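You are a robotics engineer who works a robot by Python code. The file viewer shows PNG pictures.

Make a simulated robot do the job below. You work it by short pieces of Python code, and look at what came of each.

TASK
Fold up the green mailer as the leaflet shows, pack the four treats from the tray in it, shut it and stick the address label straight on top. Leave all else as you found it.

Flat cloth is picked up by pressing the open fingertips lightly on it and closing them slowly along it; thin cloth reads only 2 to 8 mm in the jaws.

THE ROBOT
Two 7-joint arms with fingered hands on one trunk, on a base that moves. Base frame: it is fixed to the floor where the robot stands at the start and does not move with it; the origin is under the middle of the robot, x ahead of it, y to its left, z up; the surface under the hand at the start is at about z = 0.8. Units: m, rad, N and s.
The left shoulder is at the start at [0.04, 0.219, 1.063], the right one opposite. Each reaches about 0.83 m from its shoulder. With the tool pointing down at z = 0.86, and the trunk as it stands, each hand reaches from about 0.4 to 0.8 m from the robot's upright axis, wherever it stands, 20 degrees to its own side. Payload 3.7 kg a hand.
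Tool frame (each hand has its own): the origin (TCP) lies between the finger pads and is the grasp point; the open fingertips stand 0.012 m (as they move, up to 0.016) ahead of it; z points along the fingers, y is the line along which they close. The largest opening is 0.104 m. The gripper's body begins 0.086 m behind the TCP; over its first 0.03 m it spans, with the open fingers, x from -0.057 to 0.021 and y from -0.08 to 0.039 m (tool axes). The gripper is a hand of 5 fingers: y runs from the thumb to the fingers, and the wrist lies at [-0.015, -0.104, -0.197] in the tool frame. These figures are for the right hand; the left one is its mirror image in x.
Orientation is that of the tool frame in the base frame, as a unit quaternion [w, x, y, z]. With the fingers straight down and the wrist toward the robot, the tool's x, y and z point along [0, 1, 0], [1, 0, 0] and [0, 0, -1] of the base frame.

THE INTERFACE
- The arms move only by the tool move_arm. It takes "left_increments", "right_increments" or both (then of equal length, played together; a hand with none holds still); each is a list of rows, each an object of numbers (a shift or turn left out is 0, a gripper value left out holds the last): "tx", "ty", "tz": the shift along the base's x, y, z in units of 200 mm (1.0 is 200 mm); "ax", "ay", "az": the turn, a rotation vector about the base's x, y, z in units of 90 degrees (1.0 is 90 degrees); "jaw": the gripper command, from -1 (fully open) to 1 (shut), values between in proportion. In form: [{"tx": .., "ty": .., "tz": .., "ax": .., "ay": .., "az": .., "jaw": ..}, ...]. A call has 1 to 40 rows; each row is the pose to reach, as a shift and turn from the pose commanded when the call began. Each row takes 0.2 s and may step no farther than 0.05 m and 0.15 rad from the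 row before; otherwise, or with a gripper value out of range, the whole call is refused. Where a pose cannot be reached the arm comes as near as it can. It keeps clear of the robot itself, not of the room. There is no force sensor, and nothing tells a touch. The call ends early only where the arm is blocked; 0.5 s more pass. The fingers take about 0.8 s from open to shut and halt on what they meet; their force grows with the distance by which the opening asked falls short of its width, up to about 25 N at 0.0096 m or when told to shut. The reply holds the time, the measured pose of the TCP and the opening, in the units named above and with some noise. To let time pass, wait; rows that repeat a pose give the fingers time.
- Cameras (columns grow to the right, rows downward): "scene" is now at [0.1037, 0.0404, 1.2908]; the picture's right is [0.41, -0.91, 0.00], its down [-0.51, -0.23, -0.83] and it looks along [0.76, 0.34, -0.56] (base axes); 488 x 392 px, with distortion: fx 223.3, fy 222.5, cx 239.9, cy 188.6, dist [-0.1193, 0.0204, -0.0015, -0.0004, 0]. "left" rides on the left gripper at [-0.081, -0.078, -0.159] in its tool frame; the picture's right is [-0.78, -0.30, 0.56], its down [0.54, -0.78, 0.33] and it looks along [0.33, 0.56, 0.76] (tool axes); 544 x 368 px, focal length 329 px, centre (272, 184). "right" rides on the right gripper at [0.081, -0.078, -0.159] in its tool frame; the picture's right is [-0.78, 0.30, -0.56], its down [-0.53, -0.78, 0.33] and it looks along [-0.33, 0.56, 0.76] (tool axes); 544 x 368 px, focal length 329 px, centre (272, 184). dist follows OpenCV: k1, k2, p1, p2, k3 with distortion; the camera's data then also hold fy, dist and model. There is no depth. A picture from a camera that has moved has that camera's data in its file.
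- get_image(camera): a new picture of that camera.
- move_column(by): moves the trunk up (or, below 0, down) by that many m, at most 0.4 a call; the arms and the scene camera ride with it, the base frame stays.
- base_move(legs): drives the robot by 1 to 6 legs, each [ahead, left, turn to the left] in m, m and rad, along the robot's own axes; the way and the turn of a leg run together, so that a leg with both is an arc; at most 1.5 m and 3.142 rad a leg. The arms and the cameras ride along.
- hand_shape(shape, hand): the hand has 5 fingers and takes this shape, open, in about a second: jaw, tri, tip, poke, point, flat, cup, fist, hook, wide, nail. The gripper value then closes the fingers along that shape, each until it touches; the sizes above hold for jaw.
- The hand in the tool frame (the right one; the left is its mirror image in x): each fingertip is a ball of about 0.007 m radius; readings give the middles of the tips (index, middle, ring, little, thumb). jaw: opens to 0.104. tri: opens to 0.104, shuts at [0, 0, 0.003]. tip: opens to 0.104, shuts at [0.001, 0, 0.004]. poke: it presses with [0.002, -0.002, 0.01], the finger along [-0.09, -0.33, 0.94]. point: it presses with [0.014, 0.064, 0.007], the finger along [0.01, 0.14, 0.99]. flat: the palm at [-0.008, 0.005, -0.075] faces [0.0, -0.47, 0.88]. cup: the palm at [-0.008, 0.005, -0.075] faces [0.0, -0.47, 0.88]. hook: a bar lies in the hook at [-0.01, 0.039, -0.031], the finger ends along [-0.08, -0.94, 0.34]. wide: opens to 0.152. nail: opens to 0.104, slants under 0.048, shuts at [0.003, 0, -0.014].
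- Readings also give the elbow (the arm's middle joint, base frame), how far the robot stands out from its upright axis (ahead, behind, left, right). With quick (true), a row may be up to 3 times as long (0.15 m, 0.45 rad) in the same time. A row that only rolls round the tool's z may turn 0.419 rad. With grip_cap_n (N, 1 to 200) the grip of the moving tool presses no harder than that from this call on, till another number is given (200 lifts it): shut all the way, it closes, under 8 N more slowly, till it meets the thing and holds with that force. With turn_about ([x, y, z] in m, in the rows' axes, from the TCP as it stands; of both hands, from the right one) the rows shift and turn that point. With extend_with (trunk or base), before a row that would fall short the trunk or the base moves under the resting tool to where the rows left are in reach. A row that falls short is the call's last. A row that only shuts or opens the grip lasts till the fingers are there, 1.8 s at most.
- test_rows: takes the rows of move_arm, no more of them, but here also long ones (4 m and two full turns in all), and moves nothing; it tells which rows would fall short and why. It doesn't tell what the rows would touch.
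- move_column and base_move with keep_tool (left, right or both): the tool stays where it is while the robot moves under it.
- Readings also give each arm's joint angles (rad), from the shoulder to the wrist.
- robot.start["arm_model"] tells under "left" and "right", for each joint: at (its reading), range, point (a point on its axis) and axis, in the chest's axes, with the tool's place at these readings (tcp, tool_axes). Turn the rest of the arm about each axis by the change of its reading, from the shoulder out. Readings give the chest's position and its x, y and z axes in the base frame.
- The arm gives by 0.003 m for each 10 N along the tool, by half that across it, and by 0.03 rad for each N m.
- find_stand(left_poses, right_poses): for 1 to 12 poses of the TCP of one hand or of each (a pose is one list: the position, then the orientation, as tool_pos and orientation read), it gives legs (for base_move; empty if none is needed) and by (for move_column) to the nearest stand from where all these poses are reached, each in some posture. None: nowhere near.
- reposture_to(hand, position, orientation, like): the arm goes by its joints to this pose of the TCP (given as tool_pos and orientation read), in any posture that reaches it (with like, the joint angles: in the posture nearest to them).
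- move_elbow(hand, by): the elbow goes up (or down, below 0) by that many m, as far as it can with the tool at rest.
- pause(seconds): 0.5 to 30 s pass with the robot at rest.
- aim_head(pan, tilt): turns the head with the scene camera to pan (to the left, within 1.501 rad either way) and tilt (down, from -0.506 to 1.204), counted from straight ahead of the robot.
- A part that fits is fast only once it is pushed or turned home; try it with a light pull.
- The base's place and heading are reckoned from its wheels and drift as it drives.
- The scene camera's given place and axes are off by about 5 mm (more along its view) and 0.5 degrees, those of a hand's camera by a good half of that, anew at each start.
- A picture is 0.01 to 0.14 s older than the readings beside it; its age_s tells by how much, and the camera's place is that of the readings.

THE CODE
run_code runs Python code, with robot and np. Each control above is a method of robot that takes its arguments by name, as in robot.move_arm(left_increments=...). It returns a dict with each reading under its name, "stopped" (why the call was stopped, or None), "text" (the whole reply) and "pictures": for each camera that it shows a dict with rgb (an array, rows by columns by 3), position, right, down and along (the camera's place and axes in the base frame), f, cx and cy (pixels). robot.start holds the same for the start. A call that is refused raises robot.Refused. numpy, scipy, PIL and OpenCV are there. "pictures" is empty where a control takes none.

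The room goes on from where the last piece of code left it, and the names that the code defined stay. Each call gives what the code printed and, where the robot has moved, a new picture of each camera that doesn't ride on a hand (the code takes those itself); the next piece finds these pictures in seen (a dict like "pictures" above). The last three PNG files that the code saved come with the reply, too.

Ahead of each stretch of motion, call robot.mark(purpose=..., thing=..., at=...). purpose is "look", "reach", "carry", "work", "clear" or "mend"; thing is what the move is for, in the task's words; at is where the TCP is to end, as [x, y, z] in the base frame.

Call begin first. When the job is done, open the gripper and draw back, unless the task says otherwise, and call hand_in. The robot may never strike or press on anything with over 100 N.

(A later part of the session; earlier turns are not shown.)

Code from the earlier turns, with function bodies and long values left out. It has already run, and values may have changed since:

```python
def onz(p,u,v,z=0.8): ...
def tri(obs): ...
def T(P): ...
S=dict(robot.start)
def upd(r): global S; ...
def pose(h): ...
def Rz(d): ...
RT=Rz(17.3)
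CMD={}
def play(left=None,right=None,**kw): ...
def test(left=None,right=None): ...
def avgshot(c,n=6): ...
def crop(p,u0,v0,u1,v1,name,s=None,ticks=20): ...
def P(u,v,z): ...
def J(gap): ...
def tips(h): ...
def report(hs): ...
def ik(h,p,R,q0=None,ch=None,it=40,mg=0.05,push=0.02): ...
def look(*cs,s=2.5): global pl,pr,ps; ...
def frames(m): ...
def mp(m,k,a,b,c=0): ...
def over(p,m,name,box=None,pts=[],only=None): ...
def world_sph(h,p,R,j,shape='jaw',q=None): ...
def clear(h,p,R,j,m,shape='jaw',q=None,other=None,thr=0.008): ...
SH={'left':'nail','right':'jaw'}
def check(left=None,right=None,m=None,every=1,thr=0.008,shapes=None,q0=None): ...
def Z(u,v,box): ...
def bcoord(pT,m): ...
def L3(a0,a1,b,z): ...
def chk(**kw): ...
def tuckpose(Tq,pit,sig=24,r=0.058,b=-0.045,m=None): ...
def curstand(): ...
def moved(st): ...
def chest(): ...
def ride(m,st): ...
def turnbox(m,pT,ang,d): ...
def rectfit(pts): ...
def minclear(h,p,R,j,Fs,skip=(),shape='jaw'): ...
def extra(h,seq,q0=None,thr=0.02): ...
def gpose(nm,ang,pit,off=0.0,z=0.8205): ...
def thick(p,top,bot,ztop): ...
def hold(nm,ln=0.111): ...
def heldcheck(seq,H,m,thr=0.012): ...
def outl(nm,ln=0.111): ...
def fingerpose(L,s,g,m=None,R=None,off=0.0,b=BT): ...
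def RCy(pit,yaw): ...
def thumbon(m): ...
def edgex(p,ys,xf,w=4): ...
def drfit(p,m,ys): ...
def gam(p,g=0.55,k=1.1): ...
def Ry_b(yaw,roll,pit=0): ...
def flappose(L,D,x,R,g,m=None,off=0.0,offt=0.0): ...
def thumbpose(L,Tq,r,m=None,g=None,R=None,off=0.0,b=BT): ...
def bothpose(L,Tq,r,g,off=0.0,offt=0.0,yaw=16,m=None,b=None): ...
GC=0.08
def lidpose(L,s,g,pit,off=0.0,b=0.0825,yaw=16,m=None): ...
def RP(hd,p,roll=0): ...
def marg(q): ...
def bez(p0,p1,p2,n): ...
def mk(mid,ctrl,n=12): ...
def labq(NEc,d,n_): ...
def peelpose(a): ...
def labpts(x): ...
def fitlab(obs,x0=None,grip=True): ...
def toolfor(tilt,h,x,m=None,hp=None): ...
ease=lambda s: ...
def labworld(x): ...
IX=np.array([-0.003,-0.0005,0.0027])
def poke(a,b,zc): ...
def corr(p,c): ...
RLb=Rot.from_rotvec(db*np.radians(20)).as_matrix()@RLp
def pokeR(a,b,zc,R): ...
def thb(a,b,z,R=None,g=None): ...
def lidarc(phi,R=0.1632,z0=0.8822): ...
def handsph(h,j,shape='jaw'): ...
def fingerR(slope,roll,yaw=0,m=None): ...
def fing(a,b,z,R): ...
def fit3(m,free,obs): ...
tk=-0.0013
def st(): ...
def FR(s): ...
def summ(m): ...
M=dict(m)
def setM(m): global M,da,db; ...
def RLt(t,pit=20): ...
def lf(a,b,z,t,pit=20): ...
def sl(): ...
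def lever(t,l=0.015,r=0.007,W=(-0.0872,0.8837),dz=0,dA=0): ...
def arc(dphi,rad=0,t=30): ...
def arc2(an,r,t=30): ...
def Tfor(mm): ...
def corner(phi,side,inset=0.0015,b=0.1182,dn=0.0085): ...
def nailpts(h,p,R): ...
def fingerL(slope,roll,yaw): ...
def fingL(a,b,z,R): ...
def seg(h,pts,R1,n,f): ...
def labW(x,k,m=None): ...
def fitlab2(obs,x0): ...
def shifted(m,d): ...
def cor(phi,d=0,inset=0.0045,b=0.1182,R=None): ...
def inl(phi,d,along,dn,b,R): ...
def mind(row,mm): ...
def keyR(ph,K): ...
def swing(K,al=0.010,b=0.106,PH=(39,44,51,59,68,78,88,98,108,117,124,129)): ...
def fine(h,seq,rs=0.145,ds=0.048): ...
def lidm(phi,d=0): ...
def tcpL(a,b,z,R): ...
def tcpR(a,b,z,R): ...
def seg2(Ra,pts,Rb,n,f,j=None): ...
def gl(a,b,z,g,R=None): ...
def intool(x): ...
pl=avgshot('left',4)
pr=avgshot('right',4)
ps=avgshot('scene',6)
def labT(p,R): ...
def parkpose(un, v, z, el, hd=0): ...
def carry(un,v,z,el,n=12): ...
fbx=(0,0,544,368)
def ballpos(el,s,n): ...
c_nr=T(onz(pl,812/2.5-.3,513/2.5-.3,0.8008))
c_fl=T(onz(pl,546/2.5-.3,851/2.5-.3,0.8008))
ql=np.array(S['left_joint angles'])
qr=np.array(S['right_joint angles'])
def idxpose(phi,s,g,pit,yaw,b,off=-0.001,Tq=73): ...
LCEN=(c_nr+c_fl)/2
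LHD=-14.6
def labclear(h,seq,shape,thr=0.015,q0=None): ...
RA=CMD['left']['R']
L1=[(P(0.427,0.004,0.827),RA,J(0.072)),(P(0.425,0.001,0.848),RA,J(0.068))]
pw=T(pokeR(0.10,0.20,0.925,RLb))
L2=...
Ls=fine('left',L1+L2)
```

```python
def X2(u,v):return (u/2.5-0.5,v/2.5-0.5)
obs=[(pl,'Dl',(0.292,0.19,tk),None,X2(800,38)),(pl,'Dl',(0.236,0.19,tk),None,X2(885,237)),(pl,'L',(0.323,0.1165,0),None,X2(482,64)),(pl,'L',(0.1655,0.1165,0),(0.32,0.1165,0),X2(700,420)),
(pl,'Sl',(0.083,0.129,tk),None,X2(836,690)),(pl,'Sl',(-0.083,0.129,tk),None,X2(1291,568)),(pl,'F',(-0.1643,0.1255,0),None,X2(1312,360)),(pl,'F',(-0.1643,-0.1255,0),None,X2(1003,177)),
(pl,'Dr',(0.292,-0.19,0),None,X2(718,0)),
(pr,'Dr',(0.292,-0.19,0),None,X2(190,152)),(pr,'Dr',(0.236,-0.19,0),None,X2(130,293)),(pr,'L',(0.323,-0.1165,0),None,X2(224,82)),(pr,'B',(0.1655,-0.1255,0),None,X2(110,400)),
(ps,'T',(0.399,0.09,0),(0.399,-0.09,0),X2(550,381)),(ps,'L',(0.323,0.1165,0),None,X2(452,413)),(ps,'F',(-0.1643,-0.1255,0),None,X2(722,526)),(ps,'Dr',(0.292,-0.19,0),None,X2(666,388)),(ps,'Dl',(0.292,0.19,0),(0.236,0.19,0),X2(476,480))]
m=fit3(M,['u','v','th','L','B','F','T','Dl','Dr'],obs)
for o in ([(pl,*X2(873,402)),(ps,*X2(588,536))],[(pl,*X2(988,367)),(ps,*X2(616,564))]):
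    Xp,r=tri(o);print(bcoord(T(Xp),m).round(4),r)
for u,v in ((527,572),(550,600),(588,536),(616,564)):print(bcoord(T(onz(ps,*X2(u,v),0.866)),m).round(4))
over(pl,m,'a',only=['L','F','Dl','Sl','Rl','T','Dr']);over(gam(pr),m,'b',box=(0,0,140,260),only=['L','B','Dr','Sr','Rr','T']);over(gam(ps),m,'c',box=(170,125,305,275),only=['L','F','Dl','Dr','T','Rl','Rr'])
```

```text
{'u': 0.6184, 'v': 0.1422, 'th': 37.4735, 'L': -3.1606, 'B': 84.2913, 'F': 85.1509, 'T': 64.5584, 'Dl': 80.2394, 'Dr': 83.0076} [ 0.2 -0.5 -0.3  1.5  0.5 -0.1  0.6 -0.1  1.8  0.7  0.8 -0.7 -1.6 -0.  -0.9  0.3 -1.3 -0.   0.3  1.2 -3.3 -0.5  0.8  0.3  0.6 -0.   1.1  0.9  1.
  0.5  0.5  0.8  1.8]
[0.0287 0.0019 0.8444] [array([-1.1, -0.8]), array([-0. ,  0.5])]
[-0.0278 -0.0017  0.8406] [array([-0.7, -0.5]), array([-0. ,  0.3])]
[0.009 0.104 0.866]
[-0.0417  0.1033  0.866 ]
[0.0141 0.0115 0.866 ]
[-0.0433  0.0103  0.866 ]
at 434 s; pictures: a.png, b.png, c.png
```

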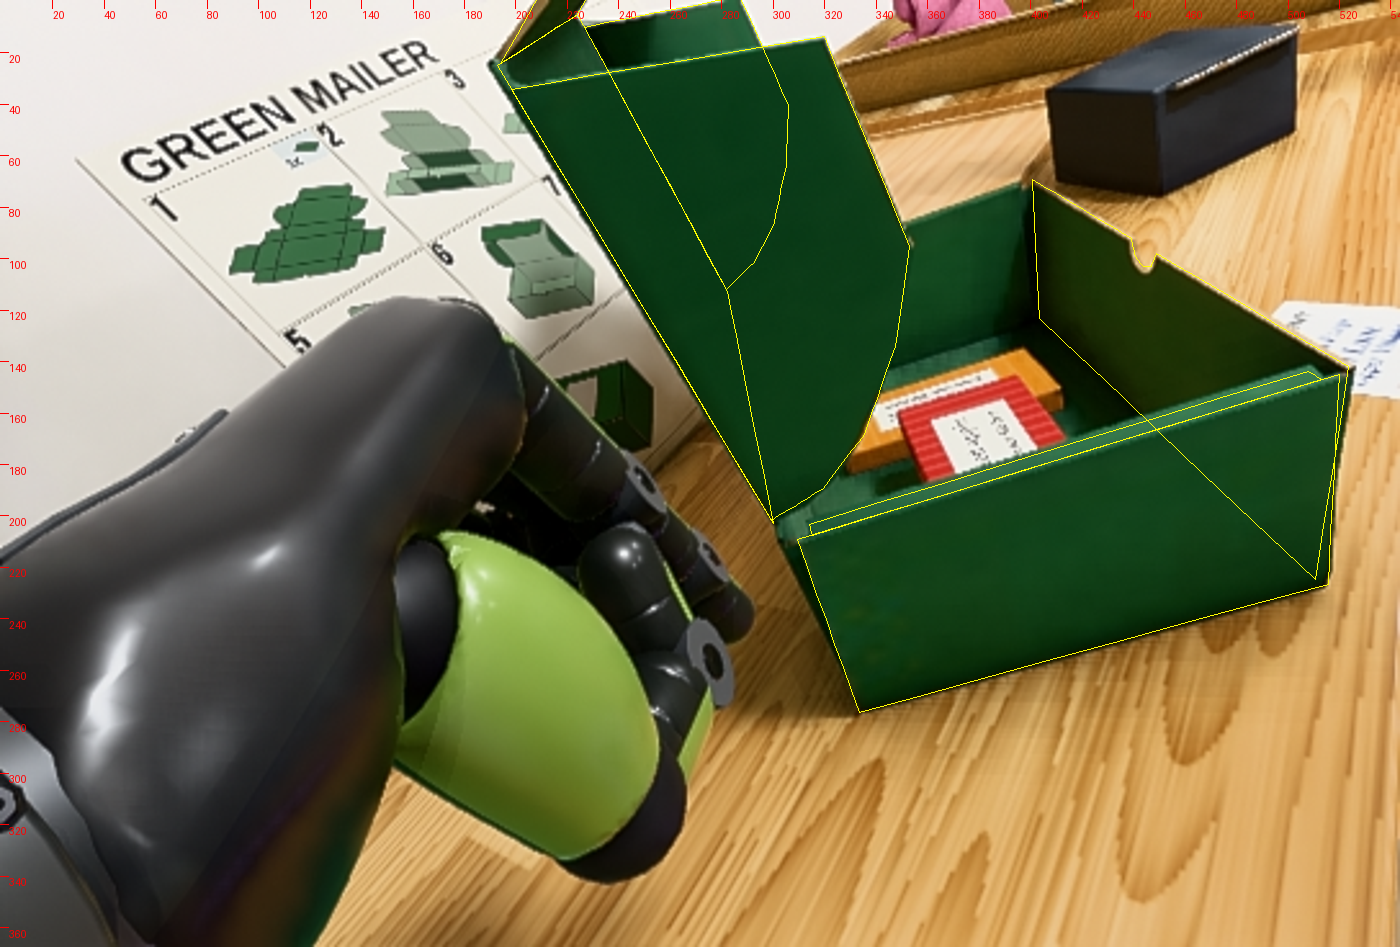

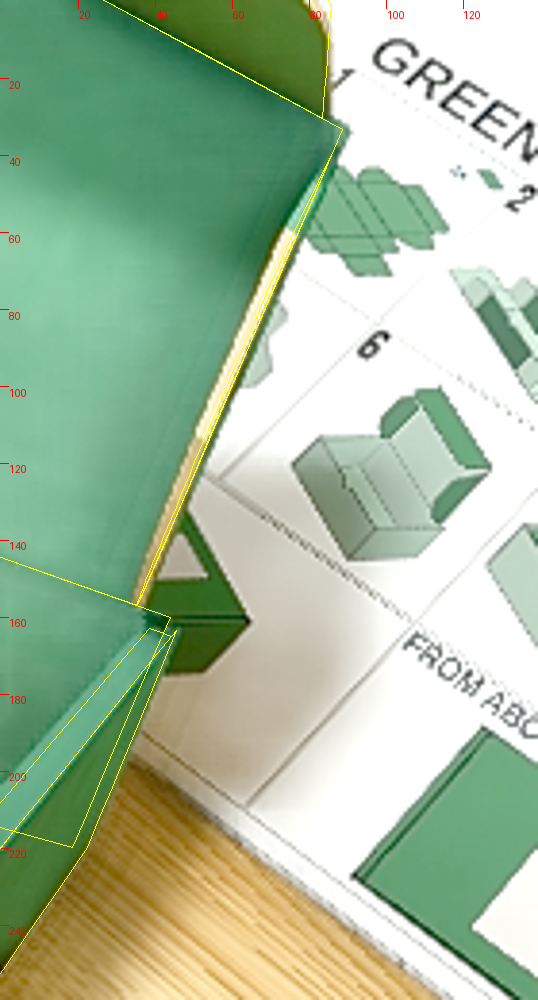

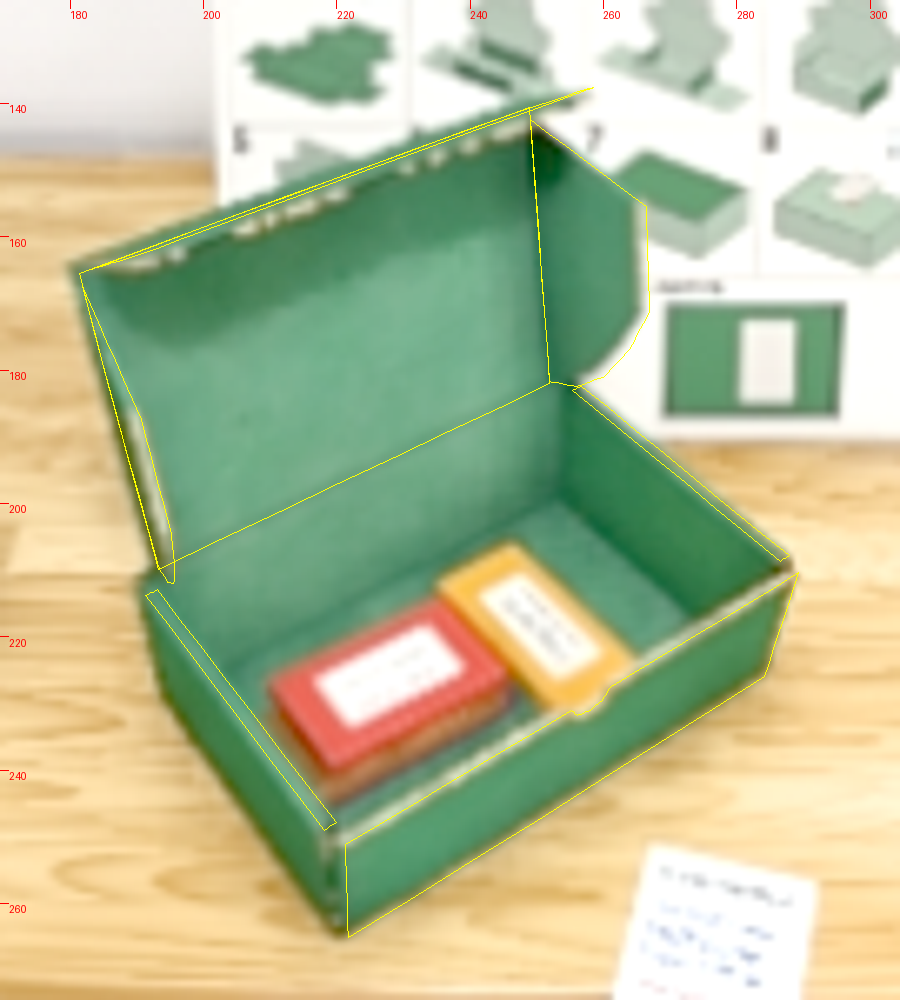

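```python
setM(m);M['T']=68
GB=0.07;BB=-0.01;YW=16
def mlid(phi,Tq=68,Bw=None):
    Bw=M['B'] if Bw is None else Bw
    return dict(M,B=Bw,L=180-Bw-phi,T=Tq)
def idxpose(phi,s,g,pit,off=-0.001,Tq=68,Bw=None,b=None,yaw=None):
    mm=mlid(phi,Tq,Bw);R=RCy(pit,YW if yaw is None else yaw);c=mp(mm,'L',0.1655+s,BB+0.03 if b is None else b,-(0.0083+off));return RT@c-R@np.array([0.006,g/2+0.007,0.004]),R,J(g),mm
for g in (0.06,0.07,0.08):
  for phi,Tq,r in ((58,68,0.053),(52,68,0.053),(41,89,0.05),(34,101,0.0465),(22,100,0.0415)):
    x=bothpose(93-phi,Tq,r,g,off=-0.002,offt=-0.002,yaw=YW,b=BB,m=dict(M,B=87));q,e=ik('right',x[0],x[1],np.array([1.72,-0.1,-1.9,0.9,-1.1,0.9,2.85]),it=100);print(g,phi,round(x[4],1),round(x[5],3),bcoord(T(x[0]),M).round(3),round(e,4),q.round(2),clear('right',*x[:3],x[3],'jaw',q,thr=0.003))
```

```text
0.06 58 -8.7 0.137 [-0.015  0.     1.014] 0.0 [ 1.78 -0.14 -1.85  0.79 -1.02  1.03  2.82] L:ix -2,mi 2,ix_ 2 | T:th -2
0.06 52 -2.7 0.137 [-0.028  0.     1.003] 0.0001 [ 1.8   0.   -1.89  1.07 -1.08  0.82  2.92] L:ix -2,mi 2,ix_ 2 | T:th -2
0.06 41 12.7 0.123 [-0.037  0.     0.967] 0.0001 [ 1.89  0.11 -2.2   1.4  -1.01  0.22  2.95] L:ix -2,mi 2,ix_ 2 | T:th -2
0.06 34 16.0 0.11 [-0.036  0.     0.946] 0.0 [ 1.87  0.09 -2.26  1.42 -1.02  0.08  2.95] L:ix -2,mi 2,ix_ 2 | T:th -2
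0.06 22 22.2 0.106 [-0.043  0.     0.922] 0.0 [ 1.87  0.07 -2.42  1.5  -1.   -0.2   2.95] L:ix -2,mi 1,ix_ 2 | T:th -2
0.07 58 -16.0 0.124 [-0.011  0.002  1.008] 0.0001 [ 1.71 -0.35 -1.85  0.38 -0.99  1.27  2.68] L:ix -2,mi 1,ix_ 2 | T:th -2
0.07 52 -10.0 0.124 [-0.023  0.002  0.997] 0.0 [ 1.76 -0.12 -1.87  0.84 -1.03  1.02  2.85] L:ix -2,mi 1,ix_ 2 | T:th -2
0.07 41 4.3 0.108 [-0.031  0.002  0.962] 0.0 [ 1.8   0.06 -2.04  1.24 -1.08  0.52  2.95] L:ix -2,mi 1,ix_ 2 | T:th -2
0.07 34 8.5 0.096 [-0.029  0.002  0.942] 0.0 [ 1.8   0.07 -2.13  1.29 -1.07  0.35  2.95] L:ix -2,mi 1,ix_ 2 | T:th -2,th_ 3
0.07 22 15.9 0.094 [-0.037  0.002  0.919] 0.0 [ 1.83  0.07 -2.31  1.41 -1.03  0.03  2.95] L:ix -2,mi 1,ix_ 2 | T:th -2,th_ 3
0.08 58 -21.3 0.111 [-0.007  0.003  1.003] 0.0146 [ 1.65 -0.35 -1.57  0.38 -1.32  1.35  2.74] L:ix -2,mi 1,ix_ 2 | T:th -2
0.08 52 -15.3 0.111 [-0.019  0.003  0.992] 0.0001 [ 1.72 -0.25 -1.87  0.59 -1.01  1.17  2.76] L:ix -2,mi 1,ix_ 2 | T:th -2
0.08 41 -1.6 0.096 [-0.026  0.003  0.958] 0.0001 [ 1.73  0.   -1.93  1.09 -1.13  0.72  2.93] L:ix -2,mi 1,ix_ 2 | T:th -2
0.08 34 3.1 0.083 [-0.024  0.003  0.939] 0.0 [ 1.72  0.03 -2.    1.17 -1.15  0.56  2.95] L:ix -2,mi 1,ix_ 2 | T:th -2,th_ 2
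0.08 22 11.3 0.082 [-0.032  0.003  0.917] 0.0001 [ 1.78  0.06 -2.22  1.32 -1.06  0.2   2.95] L:ix -2,mi 1,ix_ 2 | T:th -2,th_ 2
at 434 s; pictures: none, as the robot has not moved
```

```python
YW=20
S1=[idxpose(99,0.135,0.104,16,off=0.016),idxpose(92,0.134,0.10,12,off=0.009),idxpose(84,0.133,0.094,8,off=0.004),idxpose(76,0.131,0.088,3,off=0.001),idxpose(68,0.129,0.082,-1,off=0,Bw=86),idxpose(60,0.128,0.076,-5,Bw=87)]
xb=bothpose(93-52,68,0.053,GB,off=-0.001,offt=0.0,yaw=YW,b=BB,m=dict(M,B=87));print(xb[4:],bcoord(mp(xb[3],'L',0.1655+xb[5],0,0),M), bcoord(T(xb[0]+xb[1]@[0.006,GB/2+.007,0.004]),M))
S1.append(xb[:4])
e0=bcoord(T(S1[0][0]),M);s0=bcoord(T(CMD['right']['p']),M);print(s0,e0)
RA_=seg2(CMD['right']['R'],[s0,(-0.07,-0.20,1.085),(0.035,-0.085,1.10),(e0[0]+0.004,e0[1]-0.012,1.065),e0],S1[0][1],12,tcpR)
Rs=fine('right',RA_+[x[:3] for x in S1[1:]]);print(len(Rs))
ms=[M]*(len(Rs)-6)+[x[3] for x in S1[1:]]
l0=bcoord(T(CMD['left']['p']+CMD['left']['R']@IX),M)
LB=0.03
Ls=seg2(RLb,[l0,(0.112,0.13,0.90),(0.112,0.06,0.882),(0.104,LB,0.875)],RLb,8,fingL)
Ls=[Ls[0]]*0+[(CMD['left']['p'],RLb,-1.0)]*(len(Rs)-11)+Ls+[fingL(a,LB,0.874,RLb) for a in (0.099,0.095,0.093)]
check(left=Ls,right=Rs,m=lambda i:ms[i],thr=0.012);test(left=Ls,right=Rs)
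```

```text
(-8.31095262373988, np.float64(0.12882793168118203)) [0.0061 0.     0.9867] [0.0119 0.0247 0.9912]
[-0.1889 -0.2738  1.02  ] [ 0.0821 -0.0058  1.0035]
18
r 10 [0.693 0.19  1.037]   T:th_ 6
r 11 [0.687 0.188 1.004]   L:ix_ -7,mi_ 6,ri_ 9 | T:ix_ -7,palm__ 0,mi_ 6,palm_ 6
r 12 [0.669 0.175 1.011]   L:ix_ -5,mi_ 6,ix 9,ri_ 9 | T:ix_ -4,th_ 2,mi_ 6,ri_ 9
l 13 [0.679 0.249 0.88 ]   B:ix 12
r 13 [0.652 0.163 1.016]   L:ix_ -3,ix 4,mi_ 8,mi 10 | T:ix_ -3,th_ -1,mi_ 8,ri_ 12
l 14 [0.685 0.232 0.876]   B:ix 7,ix_ 8,th_ 9 | L:ix_ 8,th_ 9,ix 9
r 14 [0.637 0.152 1.016]   L:ix_ 1,ix 1,mi 7,mi_ 8 | T:th_ -5,ix_ 1
l 15 [0.681 0.229 0.875]   B:ix 5,ix_ 5,th_ 6 | L:ix_ 6,th_ 6,ix 8
r 15 [0.622 0.143 1.013]   L:ix -0,ix_ 2,mi 5,mi_ 8 | T:th_ -7,ix_ 8,th 11
l 16 [0.678 0.227 0.875]   B:ix 2,ix_ 3,th_ 4 | L:ix_ 4,th_ 4,ix 6
r 16 [0.609 0.134 1.007]   L:ix -1,ix_ 2,mi 4,mi_ 8 | T:th_ -6,th -4
l 17 [0.677 0.225 0.875]  [ 0.82  0.83 -0.89  1.15  2.2  -0.74 -0.92] B:ix -0,ix_ 1,th_ 2 | L:ix_ 2,th_ 2,ix 5
r 17 [0.596 0.131 1.001]  [ 1.73 -0.09 -1.8   0.86 -1.07  1.03  2.78] L:ix -1,ix_ 3,mi 3,mi_ 8 | T:th -0,th_ 7
every row is in reach
left fingertips at the last pose, as now bent (base frame): [[0.579, 0.413, 0.874], [0.572, 0.45, 0.909], [0.577, 0.468, 0.91], [0.582, 0.48, 0.909], [0.565, 0.434, 0.91]]
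right fingertips at the last pose, as now bent (base frame): [[0.538, 0.359, 0.989], [0.555, 0.355, 0.987], [0.571, 0.35, 0.991], [0.587, 0.345, 1.008], [0.514, 0.244, 1.006]]
at 434 s; pictures: scene
```

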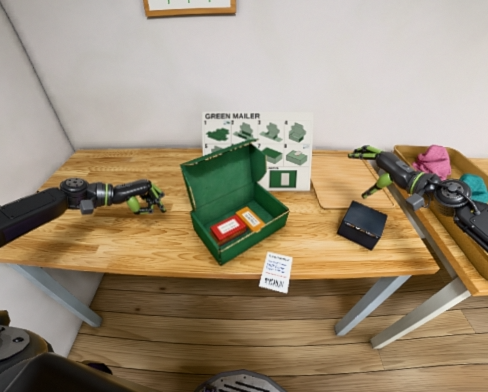

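```python
S1=[idxpose(99,0.14,0.104,8,off=0.013),idxpose(92,0.138,0.104,6,off=0.005),idxpose(84,0.137,0.104,3,off=0.001),idxpose(76,0.136,0.104,-1,off=0.0),idxpose(68,0.135,0.10,-5,off=0,Bw=86),idxpose(60,0.132,0.088,-7,Bw=87),xb[:4]]
e0=bcoord(T(S1[0][0]),M);print(e0)
RA_=seg2(CMD['right']['R'],[s0,(-0.07,-0.20,1.085),(0.035,-0.085,1.105),(e0[0]+0.002,e0[1]-0.012,1.07),e0],S1[0][1],12,tcpR)
Rs=fine('right',RA_+[x[:3] for x in S1[1:]]);print(len(Rs))
ms=[M]*(len(Rs)-6)+[x[3] for x in S1[1:]]
check(left=Ls,right=Rs,m=lambda i:ms[i],thr=0.012)
for i in range(10,18):print(i,clear('right',*Rs[i],dict(ms[i],T=63),'jaw',thr=0.008))
test(left=Ls,right=Rs);extra('right',Rs)
```

```text
[ 0.0789 -0.0058  1.0163]
18
r 9 [0.694 0.173 1.076]  [ 1.7  -0.29 -1.59  0.39 -1.04  0.87  2.52] 
r 10 [0.69  0.186 1.048] ERR 0.004 [ 1.65 -0.35 -1.57  0.31 -1.08  0.9   2.46] T:th_ 11
r 11 [0.685 0.186 1.016] ERR 0.007 [ 1.6  -0.35 -1.57  0.33 -1.12  0.91  2.43] L:ix_ -2,mi_ 9 | T:ix_ -2,th_ 2,mi_ 9
r 12 [0.665 0.17  1.021]   L:ix_ -6,mi_ 4,ix 5,ri_ 9 | T:ix_ -6,mi_ 4,th_ 6,ri_ 9
l 13 [0.679 0.249 0.88 ]   B:ix 12
r 13 [0.646 0.156 1.023]   L:ix_ -5,ix 1,mi_ 4,mi 7 | T:ix_ -5,mi_ 4,th_ 9,ri_ 9
l 14 [0.685 0.232 0.876]   B:ix 7,ix_ 8,th_ 9 | L:ix_ 8,th_ 9,ix 9
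r 14 [0.631 0.144 1.024]   L:ix_ -2,ix -0,mi 6,mi_ 6 | T:ix_ -2,th_ 8,mi_ 8
l 15 [0.681 0.229 0.875]   B:ix 5,ix_ 5,th_ 6 | L:ix_ 6,th_ 6,ix 8
r 15 [0.616 0.134 1.022]   L:ix -0,ix_ 1,mi 5,mi_ 7 | T:th_ 3,ix_ 4,th 6
l 16 [0.678 0.227 0.875]   B:ix 2,ix_ 3,th_ 4 | L:ix_ 4,th_ 4,ix 6
r 16 [0.605 0.128 1.013]   L:ix -1,ix_ 1,mi 4,mi_ 7 | T:th -5,th_ 3,ix_ 10
l 17 [0.677 0.225 0.875]  [ 0.82  0.83 -0.89  1.15  2.2  -0.74 -0.92] B:ix -0,ix_ 1,th_ 2 | L:ix_ 2,th_ 2,ix 5
r 17 [0.596 0.131 1.001]  [ 1.7  -0.09 -1.73  0.86 -1.15  1.06  2.8 ] L:ix -1,ix_ 3,mi 3,mi_ 8 | T:th -0,th_ 7
10 
11 L:ix_ -2 | T:ix_ -2,th_ 5
12 L:ix_ -6,mi_ 4,ix 5 | T:ix_ -6,mi_ 4,th_ 7
13 L:ix_ -5,ix 1,mi_ 4,mi 7 | T:ix_ -5,mi_ 4,th_ 8
14 L:ix_ -2,ix -0,mi 6,mi_ 6 | T:ix_ -2,th_ 7,mi_ 8
15 L:ix -0,ix_ 1,mi 5,mi_ 7 | T:th_ 2,ix_ 4
16 L:ix -1,ix_ 1,mi 4,mi_ 7 | T:th -7,th_ -4
17 L:ix -1,ix_ 3,mi 3,mi_ 8 | T:th -5,th_ 3
right hand would fall short: row 12 (row 12: joint 2 at its end (1 is at the shoulder); short by 0.023 m and 0.052 rad; another posture of the arm reaches the last pose; with extend_with the robot looks for a place from which the rows are in reach)
left fingertips at the last pose, as now bent (base frame): [[0.579, 0.413, 0.874], [0.572, 0.45, 0.909], [0.577, 0.468, 0.91], [0.582, 0.48, 0.909], [0.565, 0.434, 0.91]]
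right fingertips at the last pose, as now bent (base frame): [[0.538, 0.359, 0.989], [0.555, 0.355, 0.987], [0.571, 0.35, 0.991], [0.587, 0.345, 1.008], [0.514, 0.244, 1.006]]
at 434 s; pictures: scene
```

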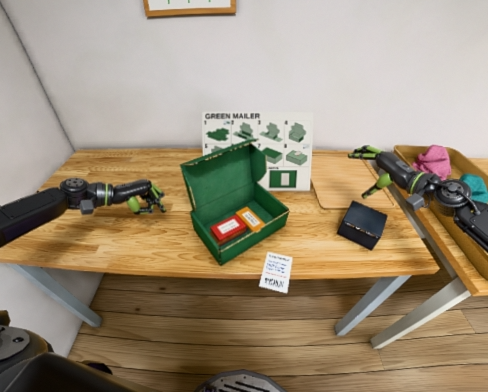

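```python
S1=[idxpose(99,0.146,0.104,16,off=0.015,yaw=14),idxpose(92,0.145,0.104,12,off=0.007,yaw=14),idxpose(84,0.142,0.104,6,off=0.003,yaw=15),idxpose(76,0.138,0.104,0,off=0.001,yaw=16),idxpose(68,0.132,0.102,-7,off=0,Bw=86,yaw=17),idxpose(60,0.128,0.09,-11,Bw=87,yaw=18),xb[:4]]
e0=bcoord(T(S1[0][0]),M);print(e0)
RA_=seg2(CMD['right']['R'],[s0,(-0.07,-0.20,1.085),(0.03,-0.085,1.105),(e0[0],e0[1]-0.012,1.07),e0],S1[0][1],12,tcpR)
Rs=fine('right',RA_+[x[:3] for x in S1[1:]]);print(len(Rs))
ms=[M]*(len(Rs)-6)+[x[3] for x in S1[1:]]
check(right=Rs,m=lambda i:ms[i],thr=0.012)
def intuck(x,Tq):
    p,R,j,mm=x;g=(1-j)*0.052;F=frames(dict(mm,T=Tq))['T'];c=F[0].T@(T(p+R@[0,-g/2-0.008,0.003])-F[1]);return np.round([c[0]-0.323,-c[2]],3)
for x in S1:print([intuck(x,t) for t in (63,73)])
test(left=Ls,right=Rs);extra('right',Rs)
```

```text
[ 0.0805 -0.0001  1.0139]
18
r 6 [0.694 0.058 1.107]  [ 1.77  0.24 -1.74  1.09 -1.13  0.45  2.88] 
r 7 [0.694 0.103 1.104]  [ 1.79  0.11 -1.77  1.   -1.11  0.48  2.89] 
r 11 [0.682 0.191 1.014]   L:ix_ -0,mi_ 9,ri_ 12 | T:ix_ -0,mi_ 9,palm__ 10,th_ 11
r 12 [0.662 0.175 1.022]   L:ix_ -3,mi_ 4,ix 7,ri_ 7 | T:ix_ -3,mi_ 4,ri_ 7,ix 11
r 13 [0.643 0.16  1.025]   L:ix_ -4,ix 3,mi_ 4,mi 7 | T:ix_ -4,mi_ 4,ri_ 8,ix 11
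r 14 [0.628 0.147 1.025]   L:ix_ -2,ix 1,mi 6,mi_ 6 | T:ix_ -1,mi_ 7,ri_ 10,th_ 11
r 15 [0.614 0.135 1.021]   L:ix -0,ix_ 1,mi 4,mi_ 6 | T:ix_ 4,th_ 5,th 8
r 16 [0.605 0.13  1.013]   L:ix -1,ix_ 2,mi 3,mi_ 6 | T:th -1,th_ 6
r 17 [0.596 0.131 1.001]  [ 1.78 -0.1  -1.9   0.86 -0.96  0.99  2.75] L:ix -1,ix_ 3,mi 3,mi_ 8 | T:th -0,th_ 7
[array([ 0.045, -0.089]), array([ 0.06, -0.08])]
[array([ 0.067, -0.078]), array([ 0.08 , -0.065])]
[array([ 0.084, -0.059]), array([ 0.093, -0.044])]
[array([ 0.093, -0.038]), array([ 0.098, -0.021])]
[array([ 0.091, -0.014]), array([0.092, 0.002])]
[array([0.075, 0.002]), array([0.074, 0.015])]
[array([0.054, 0.004]), array([0.052, 0.014])]
every row is in reach
left fingertips at the last pose, as now bent (base frame): [[0.579, 0.413, 0.874], [0.572, 0.45, 0.909], [0.577, 0.468, 0.91], [0.582, 0.48, 0.909], [0.565, 0.434, 0.91]]
right fingertips at the last pose, as now bent (base frame): [[0.538, 0.359, 0.989], [0.555, 0.355, 0.987], [0.571, 0.35, 0.991], [0.587, 0.345, 1.008], [0.514, 0.244, 1.006]]
at 434 s; pictures: scene
```

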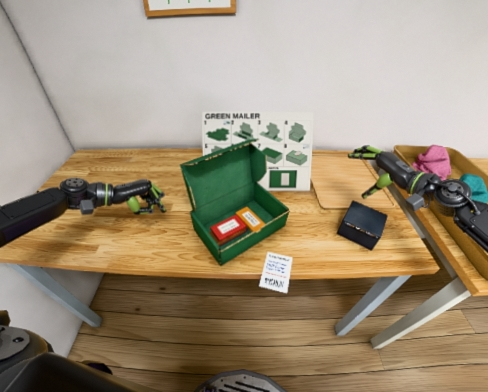

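```python
xb=bothpose(93-45,70,0.053,GB,off=-0.001,offt=0.0,yaw=YW,b=BB,m=dict(M,B=87));print(xb[4:])
S1=S1[:4]+[idxpose(68,0.135,0.104,-5,off=0,Bw=86,yaw=17),idxpose(60,0.134,0.104,-9,Bw=87,yaw=18),idxpose(53,0.132,0.10,-12,Bw=87,yaw=19),idxpose(48,0.129,0.085,-9,Bw=87,yaw=20),xb[:4]]
Rs=fine('right',RA_+[x[:3] for x in S1[1:]]);print(len(Rs));ms=[M]*(len(Rs)-8)+[x[3] for x in S1[1:]]
for x in S1:print([intuck(x,t) for t in (62,73)])
Ls=seg2(RLb,[l0,(0.112,0.13,0.90),(0.112,0.06,0.882),(0.104,LB,0.875)],RLb,8,fingL)
Ls=[(CMD['left']['p'],RLb,-1.0)]*(len(Rs)-11)+Ls+[fingL(a,LB,0.874,RLb) for a in (0.099,0.095,0.093)]
check(left=Ls,right=Rs,m=lambda i:ms[i],thr=0.004);r=test(left=Ls,right=Rs)
```

```text
(-0.33812046817214403, np.float64(0.12812328110380525))
21
[array([ 0.043, -0.09 ]), array([ 0.06, -0.08])]
[array([ 0.066, -0.079]), array([ 0.08 , -0.065])]
[array([ 0.083, -0.061]), array([ 0.093, -0.044])]
[array([ 0.092, -0.039]), array([ 0.098, -0.021])]
[array([ 0.094, -0.017]), array([0.096, 0.001])]
[array([0.092, 0.005]), array([0.089, 0.022])]
[array([0.081, 0.02 ]), array([0.076, 0.035])]
[array([0.064, 0.015]), array([0.06 , 0.027])]
[array([0.054, 0.002]), array([0.052, 0.012])]
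r 6 [0.694 0.058 1.107]  [ 1.77  0.24 -1.74  1.09 -1.13  0.45  2.88] 
r 7 [0.694 0.103 1.104]  [ 1.79  0.11 -1.77  1.   -1.11  0.48  2.89] 
r 11 [0.682 0.191 1.014]   L:ix_ -0 | T:ix_ -0
r 12 [0.662 0.175 1.022]   L:mi_ -8,ri_ -8,mi -7,ix -6 | T:ix_ -9,mi_ -8,ri_ -8,ri -2
r 13 [0.643 0.16  1.025]   L:ri -8,ri_ -6,mi -4,li -4 | T:ix_ -9,ri_ -7,mi_ -7,li -4
r 14 [0.628 0.147 1.025]   L:ri -8,ri_ -8,li_ -4,mi_ -3 | T:ix_ -9,ri_ -8,mi_ -8,li_ -4
r 15 [0.612 0.134 1.022]   L:ri_ -9,mi_ -7,ri -6,li_ -2 | T:mi_ -9,ix_ -8,ri_ -6,li_ -2
r 16 [0.598 0.122 1.017]   L:ri_ -9,mi_ -8,ri -7,ix_ -2 | T:ix_ -9,mi_ -6,ri_ -3,li_ 4
r 17 [0.591 0.116 1.01 ]   L:ix_ -8,mi_ -7,ri -6,ri_ -4 | T:ix_ -6
r 18 [0.589 0.117 0.997]   L:mi -8,ix_ -8,ix -4,mi_ -4 | T:th 1
l 19 [0.678 0.227 0.875]   B:ix 2,ix_ 3,th_ 4 | L:ix_ 4,th_ 4
r 19 [0.588 0.12  0.991]   L:ix -4,ix_ -0,mi -0 | T:th 2
l 20 [0.677 0.225 0.875]  [ 0.8   0.82 -0.86  1.15  2.18 -0.75 -0.91] B:ix -0,ix_ 1,th_ 2 | L:ix_ 2,th_ 2
r 20 [0.586 0.123 0.985]  [ 1.8   0.05 -1.95  1.16 -1.01  0.71  2.83] L:ix -1,ix_ 3,mi 3 | T:th -0
every row is in reach
left fingertips at the last pose, as now bent (base frame): [[0.579, 0.413, 0.874], [0.572, 0.45, 0.909], [0.577, 0.468, 0.91], [0.582, 0.48, 0.909], [0.565, 0.434, 0.91]]
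right fingertips at the last pose, as now bent (base frame): [[0.532, 0.349, 0.981], [0.548, 0.345, 0.98], [0.563, 0.34, 0.984], [0.578, 0.333, 1.002], [0.506, 0.233, 0.982]]
at 434 s; pictures: scene
```

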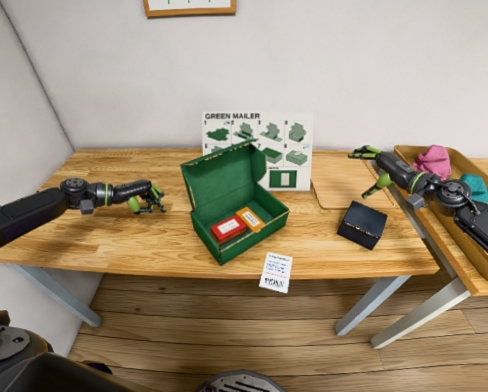

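```python
n1=len(Rs)-4
for i,x in enumerate(Rs[-6:]):print(T(x[0]).round(3),round((1-x[2])*0.052,3))
k=[i for i,x in enumerate(Rs) if np.allclose(x[0],S1[5][0])][0]+1;print(k)
Ls=seg2(RLb,[l0,(0.112,0.13,0.90),(0.112,0.06,0.882),(0.103,LB,0.875)],RLb,8,fingL)
Ls=[(CMD['left']['p'],RLb,-1.0)]*(k-9)+Ls+[fingL(0.097,LB,0.874,RLb)]
robot.mark(purpose='work',thing='lid of the mailer, swung down with both dust flaps inside',at=list(map(float,Rs[k-1][0])))
play(left=Ls,right=Rs[:k]);Rrest=Rs[k:]
look('scene','left','right');m=S1[5][3];over(gam(pl),m,'left',only=['L','Dl','Rl','B','T']);over(gam(pr),m,'right',only=['L','Dl','Dr','Rl','Rr','F','T']);over(gam(ps),m,'scene',box=(170,140,320,280),only=['L','F','Dl','Dr','T','Rl','Rr'])
```

```text
[0.612 0.134 1.022] 0.104
[0.598 0.122 1.017] 0.104
[0.591 0.116 1.01 ] 0.1
[0.589 0.117 0.997] 0.085
[0.588 0.12  0.991] 0.077
[0.586 0.123 0.985] 0.07
17
left T [0.6787 0.2287 0.8747] err mm [-1.   0.9 -0.7] rot [-0.2 -0.1  0.1] gap 0.0 q [ 0.9   0.86 -1.05  1.14  2.36 -0.68 -0.99] elb [0.35 0.52 1.05]
    index [0.6783 0.2251 0.8734] thumb [0.6704 0.25   0.9097] tool [-0.0018, 0.0015, 0.0031] [-0.007, -0.0031, -0.0411]
right T [0.5982 0.1243 1.0169] err mm [-0.1  2.4 -0.4] rot [ 0.2 -0.1 -0.3] gap 0.1035 q [ 1.74 -0.06 -1.73  0.89 -1.15  1.07  2.84] elb [ 0.33 -0.13  1.23]
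    index [0.6274 0.1762 1.006 ] thumb [0.5644 0.0744 1.0234] tool [0.0054, 0.0602, 0.0025] [-0.0007, -0.0606, 0.0023]
at 439 s; pictures: scene, left.png, right.png, scene.png
```

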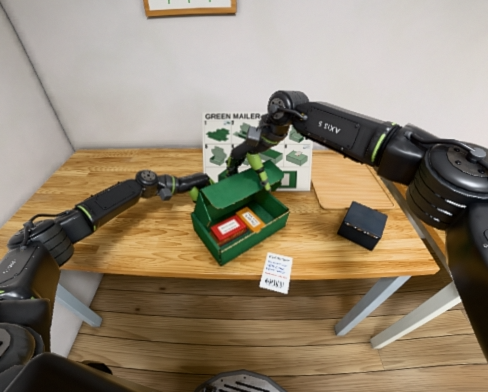

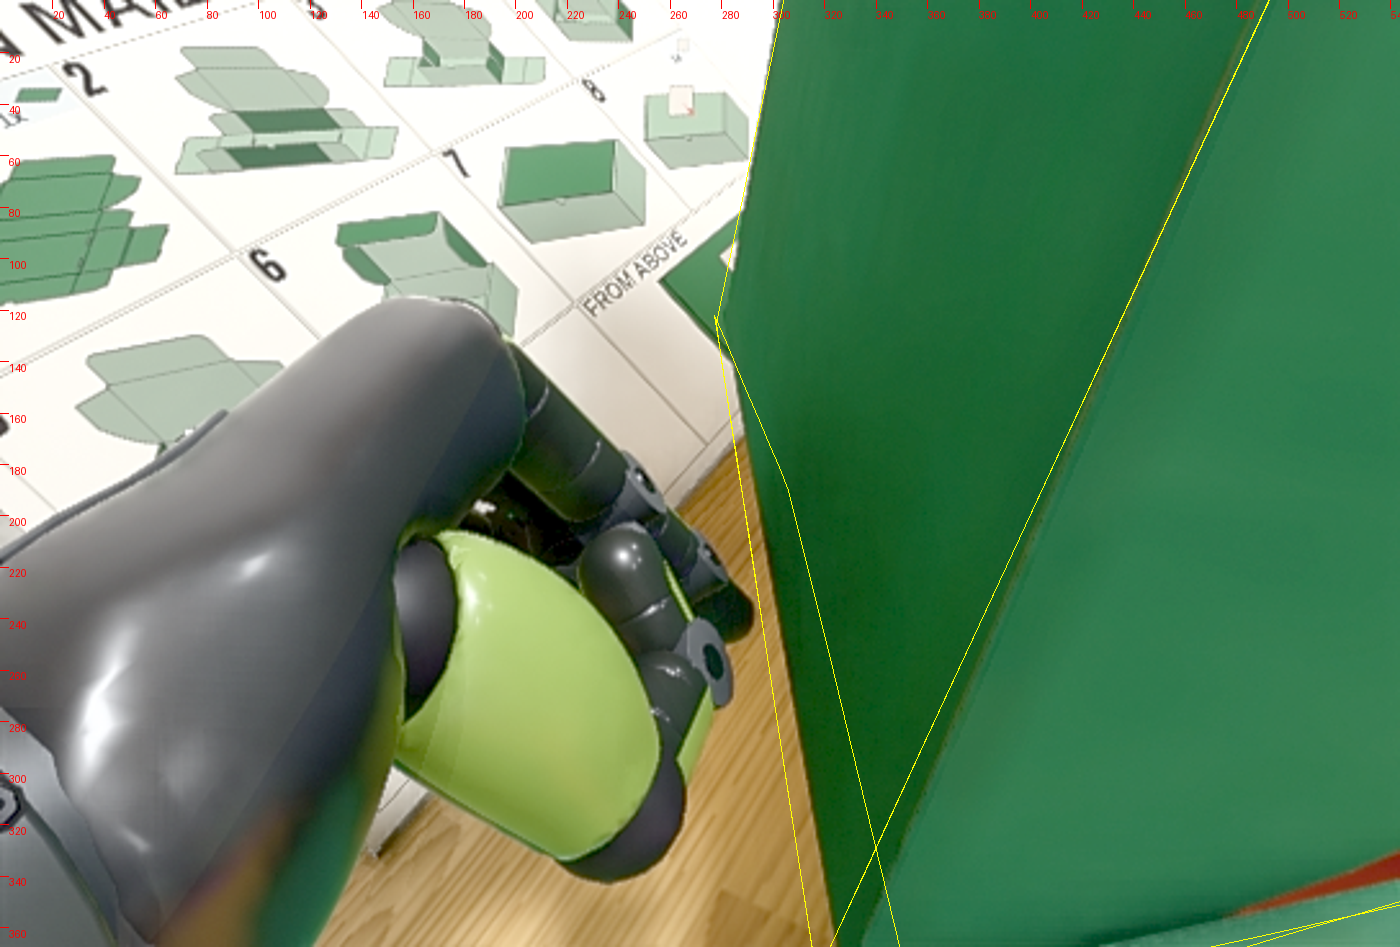

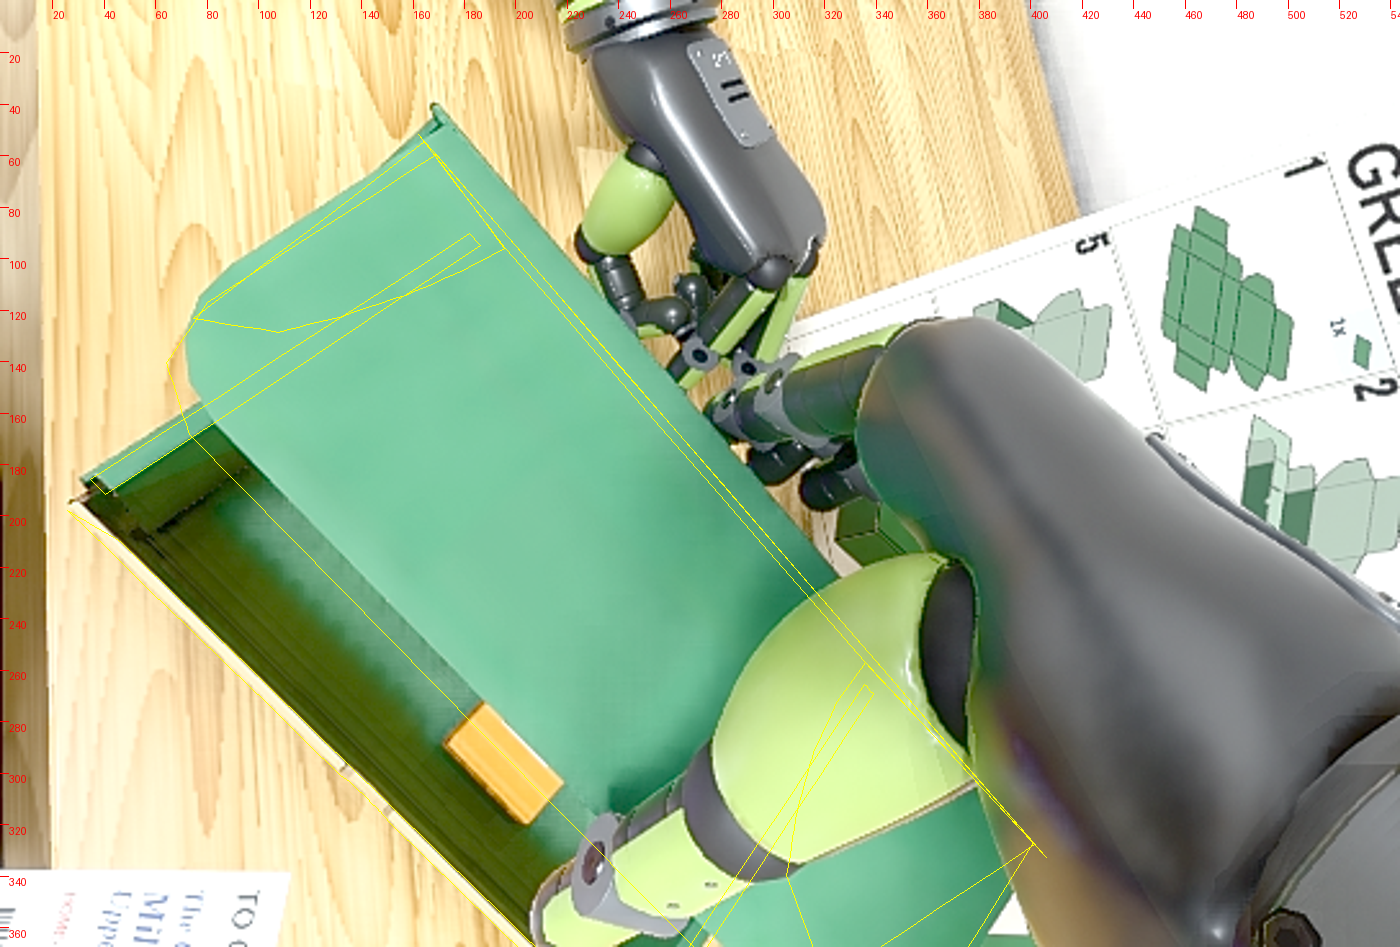

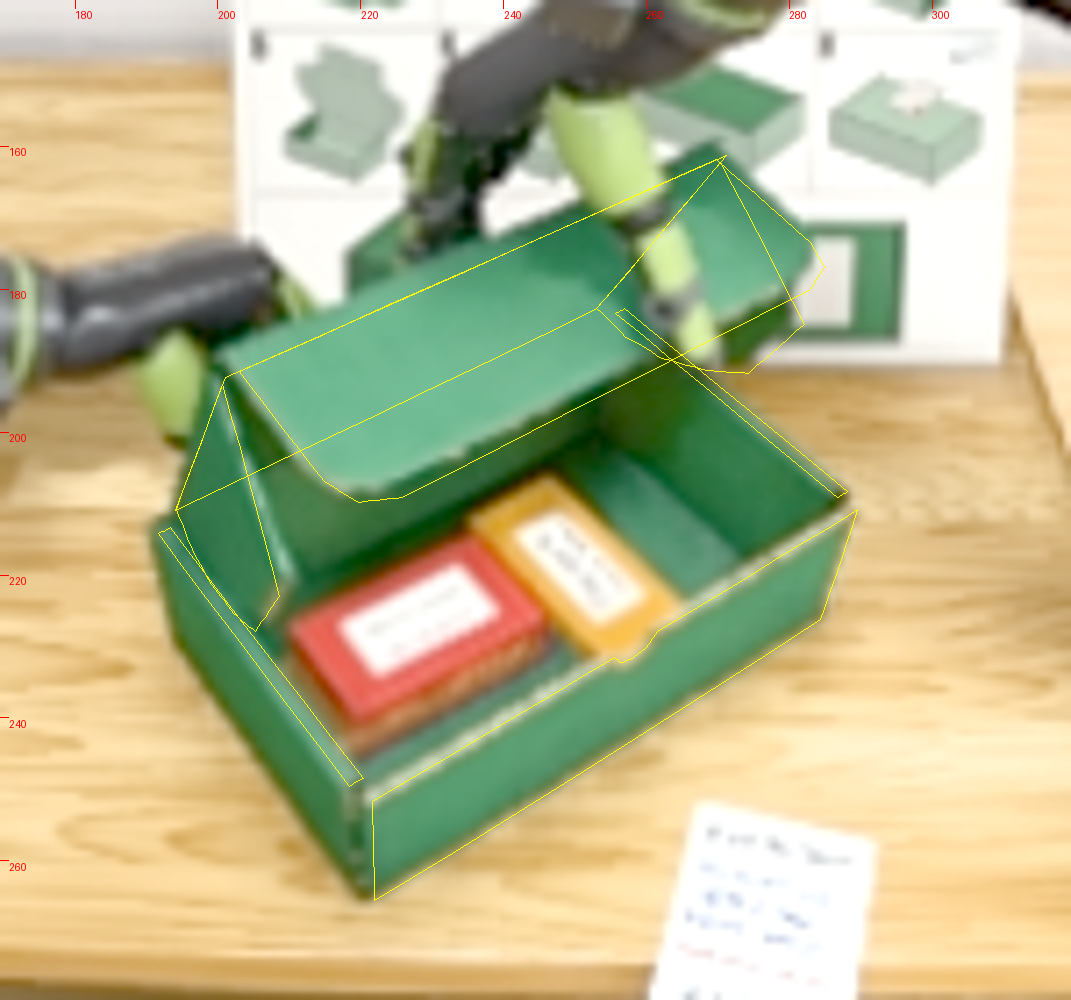

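```python
sb2=(170,140,320,280)
obs=[(pl,'B',(0.1655,0.12,tk),(0.1655,-0.12,tk),Z(834,940,fbx)),(pl,'B',(0.1655,0.12,tk),(0.1655,-0.12,tk),Z(740,400,fbx)),(pl,'L',(0.17,0.1165,tk),(0.32,0.1165,tk),Z(1250,10,fbx)),(pl,'L',(0.17,0.1165,tk),(0.32,0.1165,tk),Z(870,920,fbx)),(pl,'L',(0.17,-0.1165,tk),(0.32,-0.1165,tk),Z(765,80,fbx)),
(pr,'L',(0.324,0.1165,tk),None,Z(435,105,fbx)),(pr,'L',(0.324,0.1,tk),(0.324,-0.1,tk),Z(830,568,fbx)),(pr,'T',(0.399,0.09,0),(0.399,-0.09,0),Z(220,428,fbx)),(pr,'T',(0.399,0.09,0),(0.399,-0.09,0),Z(483,700,fbx)),(pr,'T',(0.393,0.106,0),None,Z(186,335,fbx)),
(pr,'F',(-0.1643,0.1255,0),None,Z(72,502,fbx)),(pr,'F',(-0.1643,0.1,0),(-0.1643,-0.1,0),Z(520,928,fbx)),(pr,'Sl',(-0.083,0.213,0),None,Z(82,476,fbx)),
(ps,'L',(0.324,0.1165,tk),None,Z(220,355,sb2)),(ps,'L',(0.324,-0.1165,tk),None,Z(715,143,sb2)),(ps,'T',(0.399,0.09,0),(0.399,-0.09,0),Z(560,410,sb2)),(ps,'F',(-0.1643,-0.1255,0),None,Z(853,512,sb2))]
m=fit3(S1[5][3],['u','v','th','L','B','F','T'],obs);print(180-m['B']-m['L'],intuck((*pose('right'),-1,m),m['T']))
F=frames(m)['L'];print(F[0].T@(tips('right')[0]-F[1]))
crop(gam(avgshot('scene',16),0.6,1),245,165,300,215,'a');crop(gam(pr,0.6,1),230,310,330,368,'b')
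```

```text
{'u': 0.6203, 'v': 0.1472, 'th': 37.5818, 'L': 23.6294, 'B': 93.0762, 'F': 84.2473, 'T': 77.0271} [-0.6  0.7  3.6 -1.3  1.4 -2.3 -1.9  0.6 -1.  -0.3 -2.7  3.3 -0.4 -1.6 -1.2  0.  -0.4 -1.3  1.   0.1 -0.3 -0.2 -0.7 -0.6]
63.29431240756416 [0.092 0.019]
[ 0.2973  0.0187 -0.0068]
at 439 s; pictures: a.png, b.png
```

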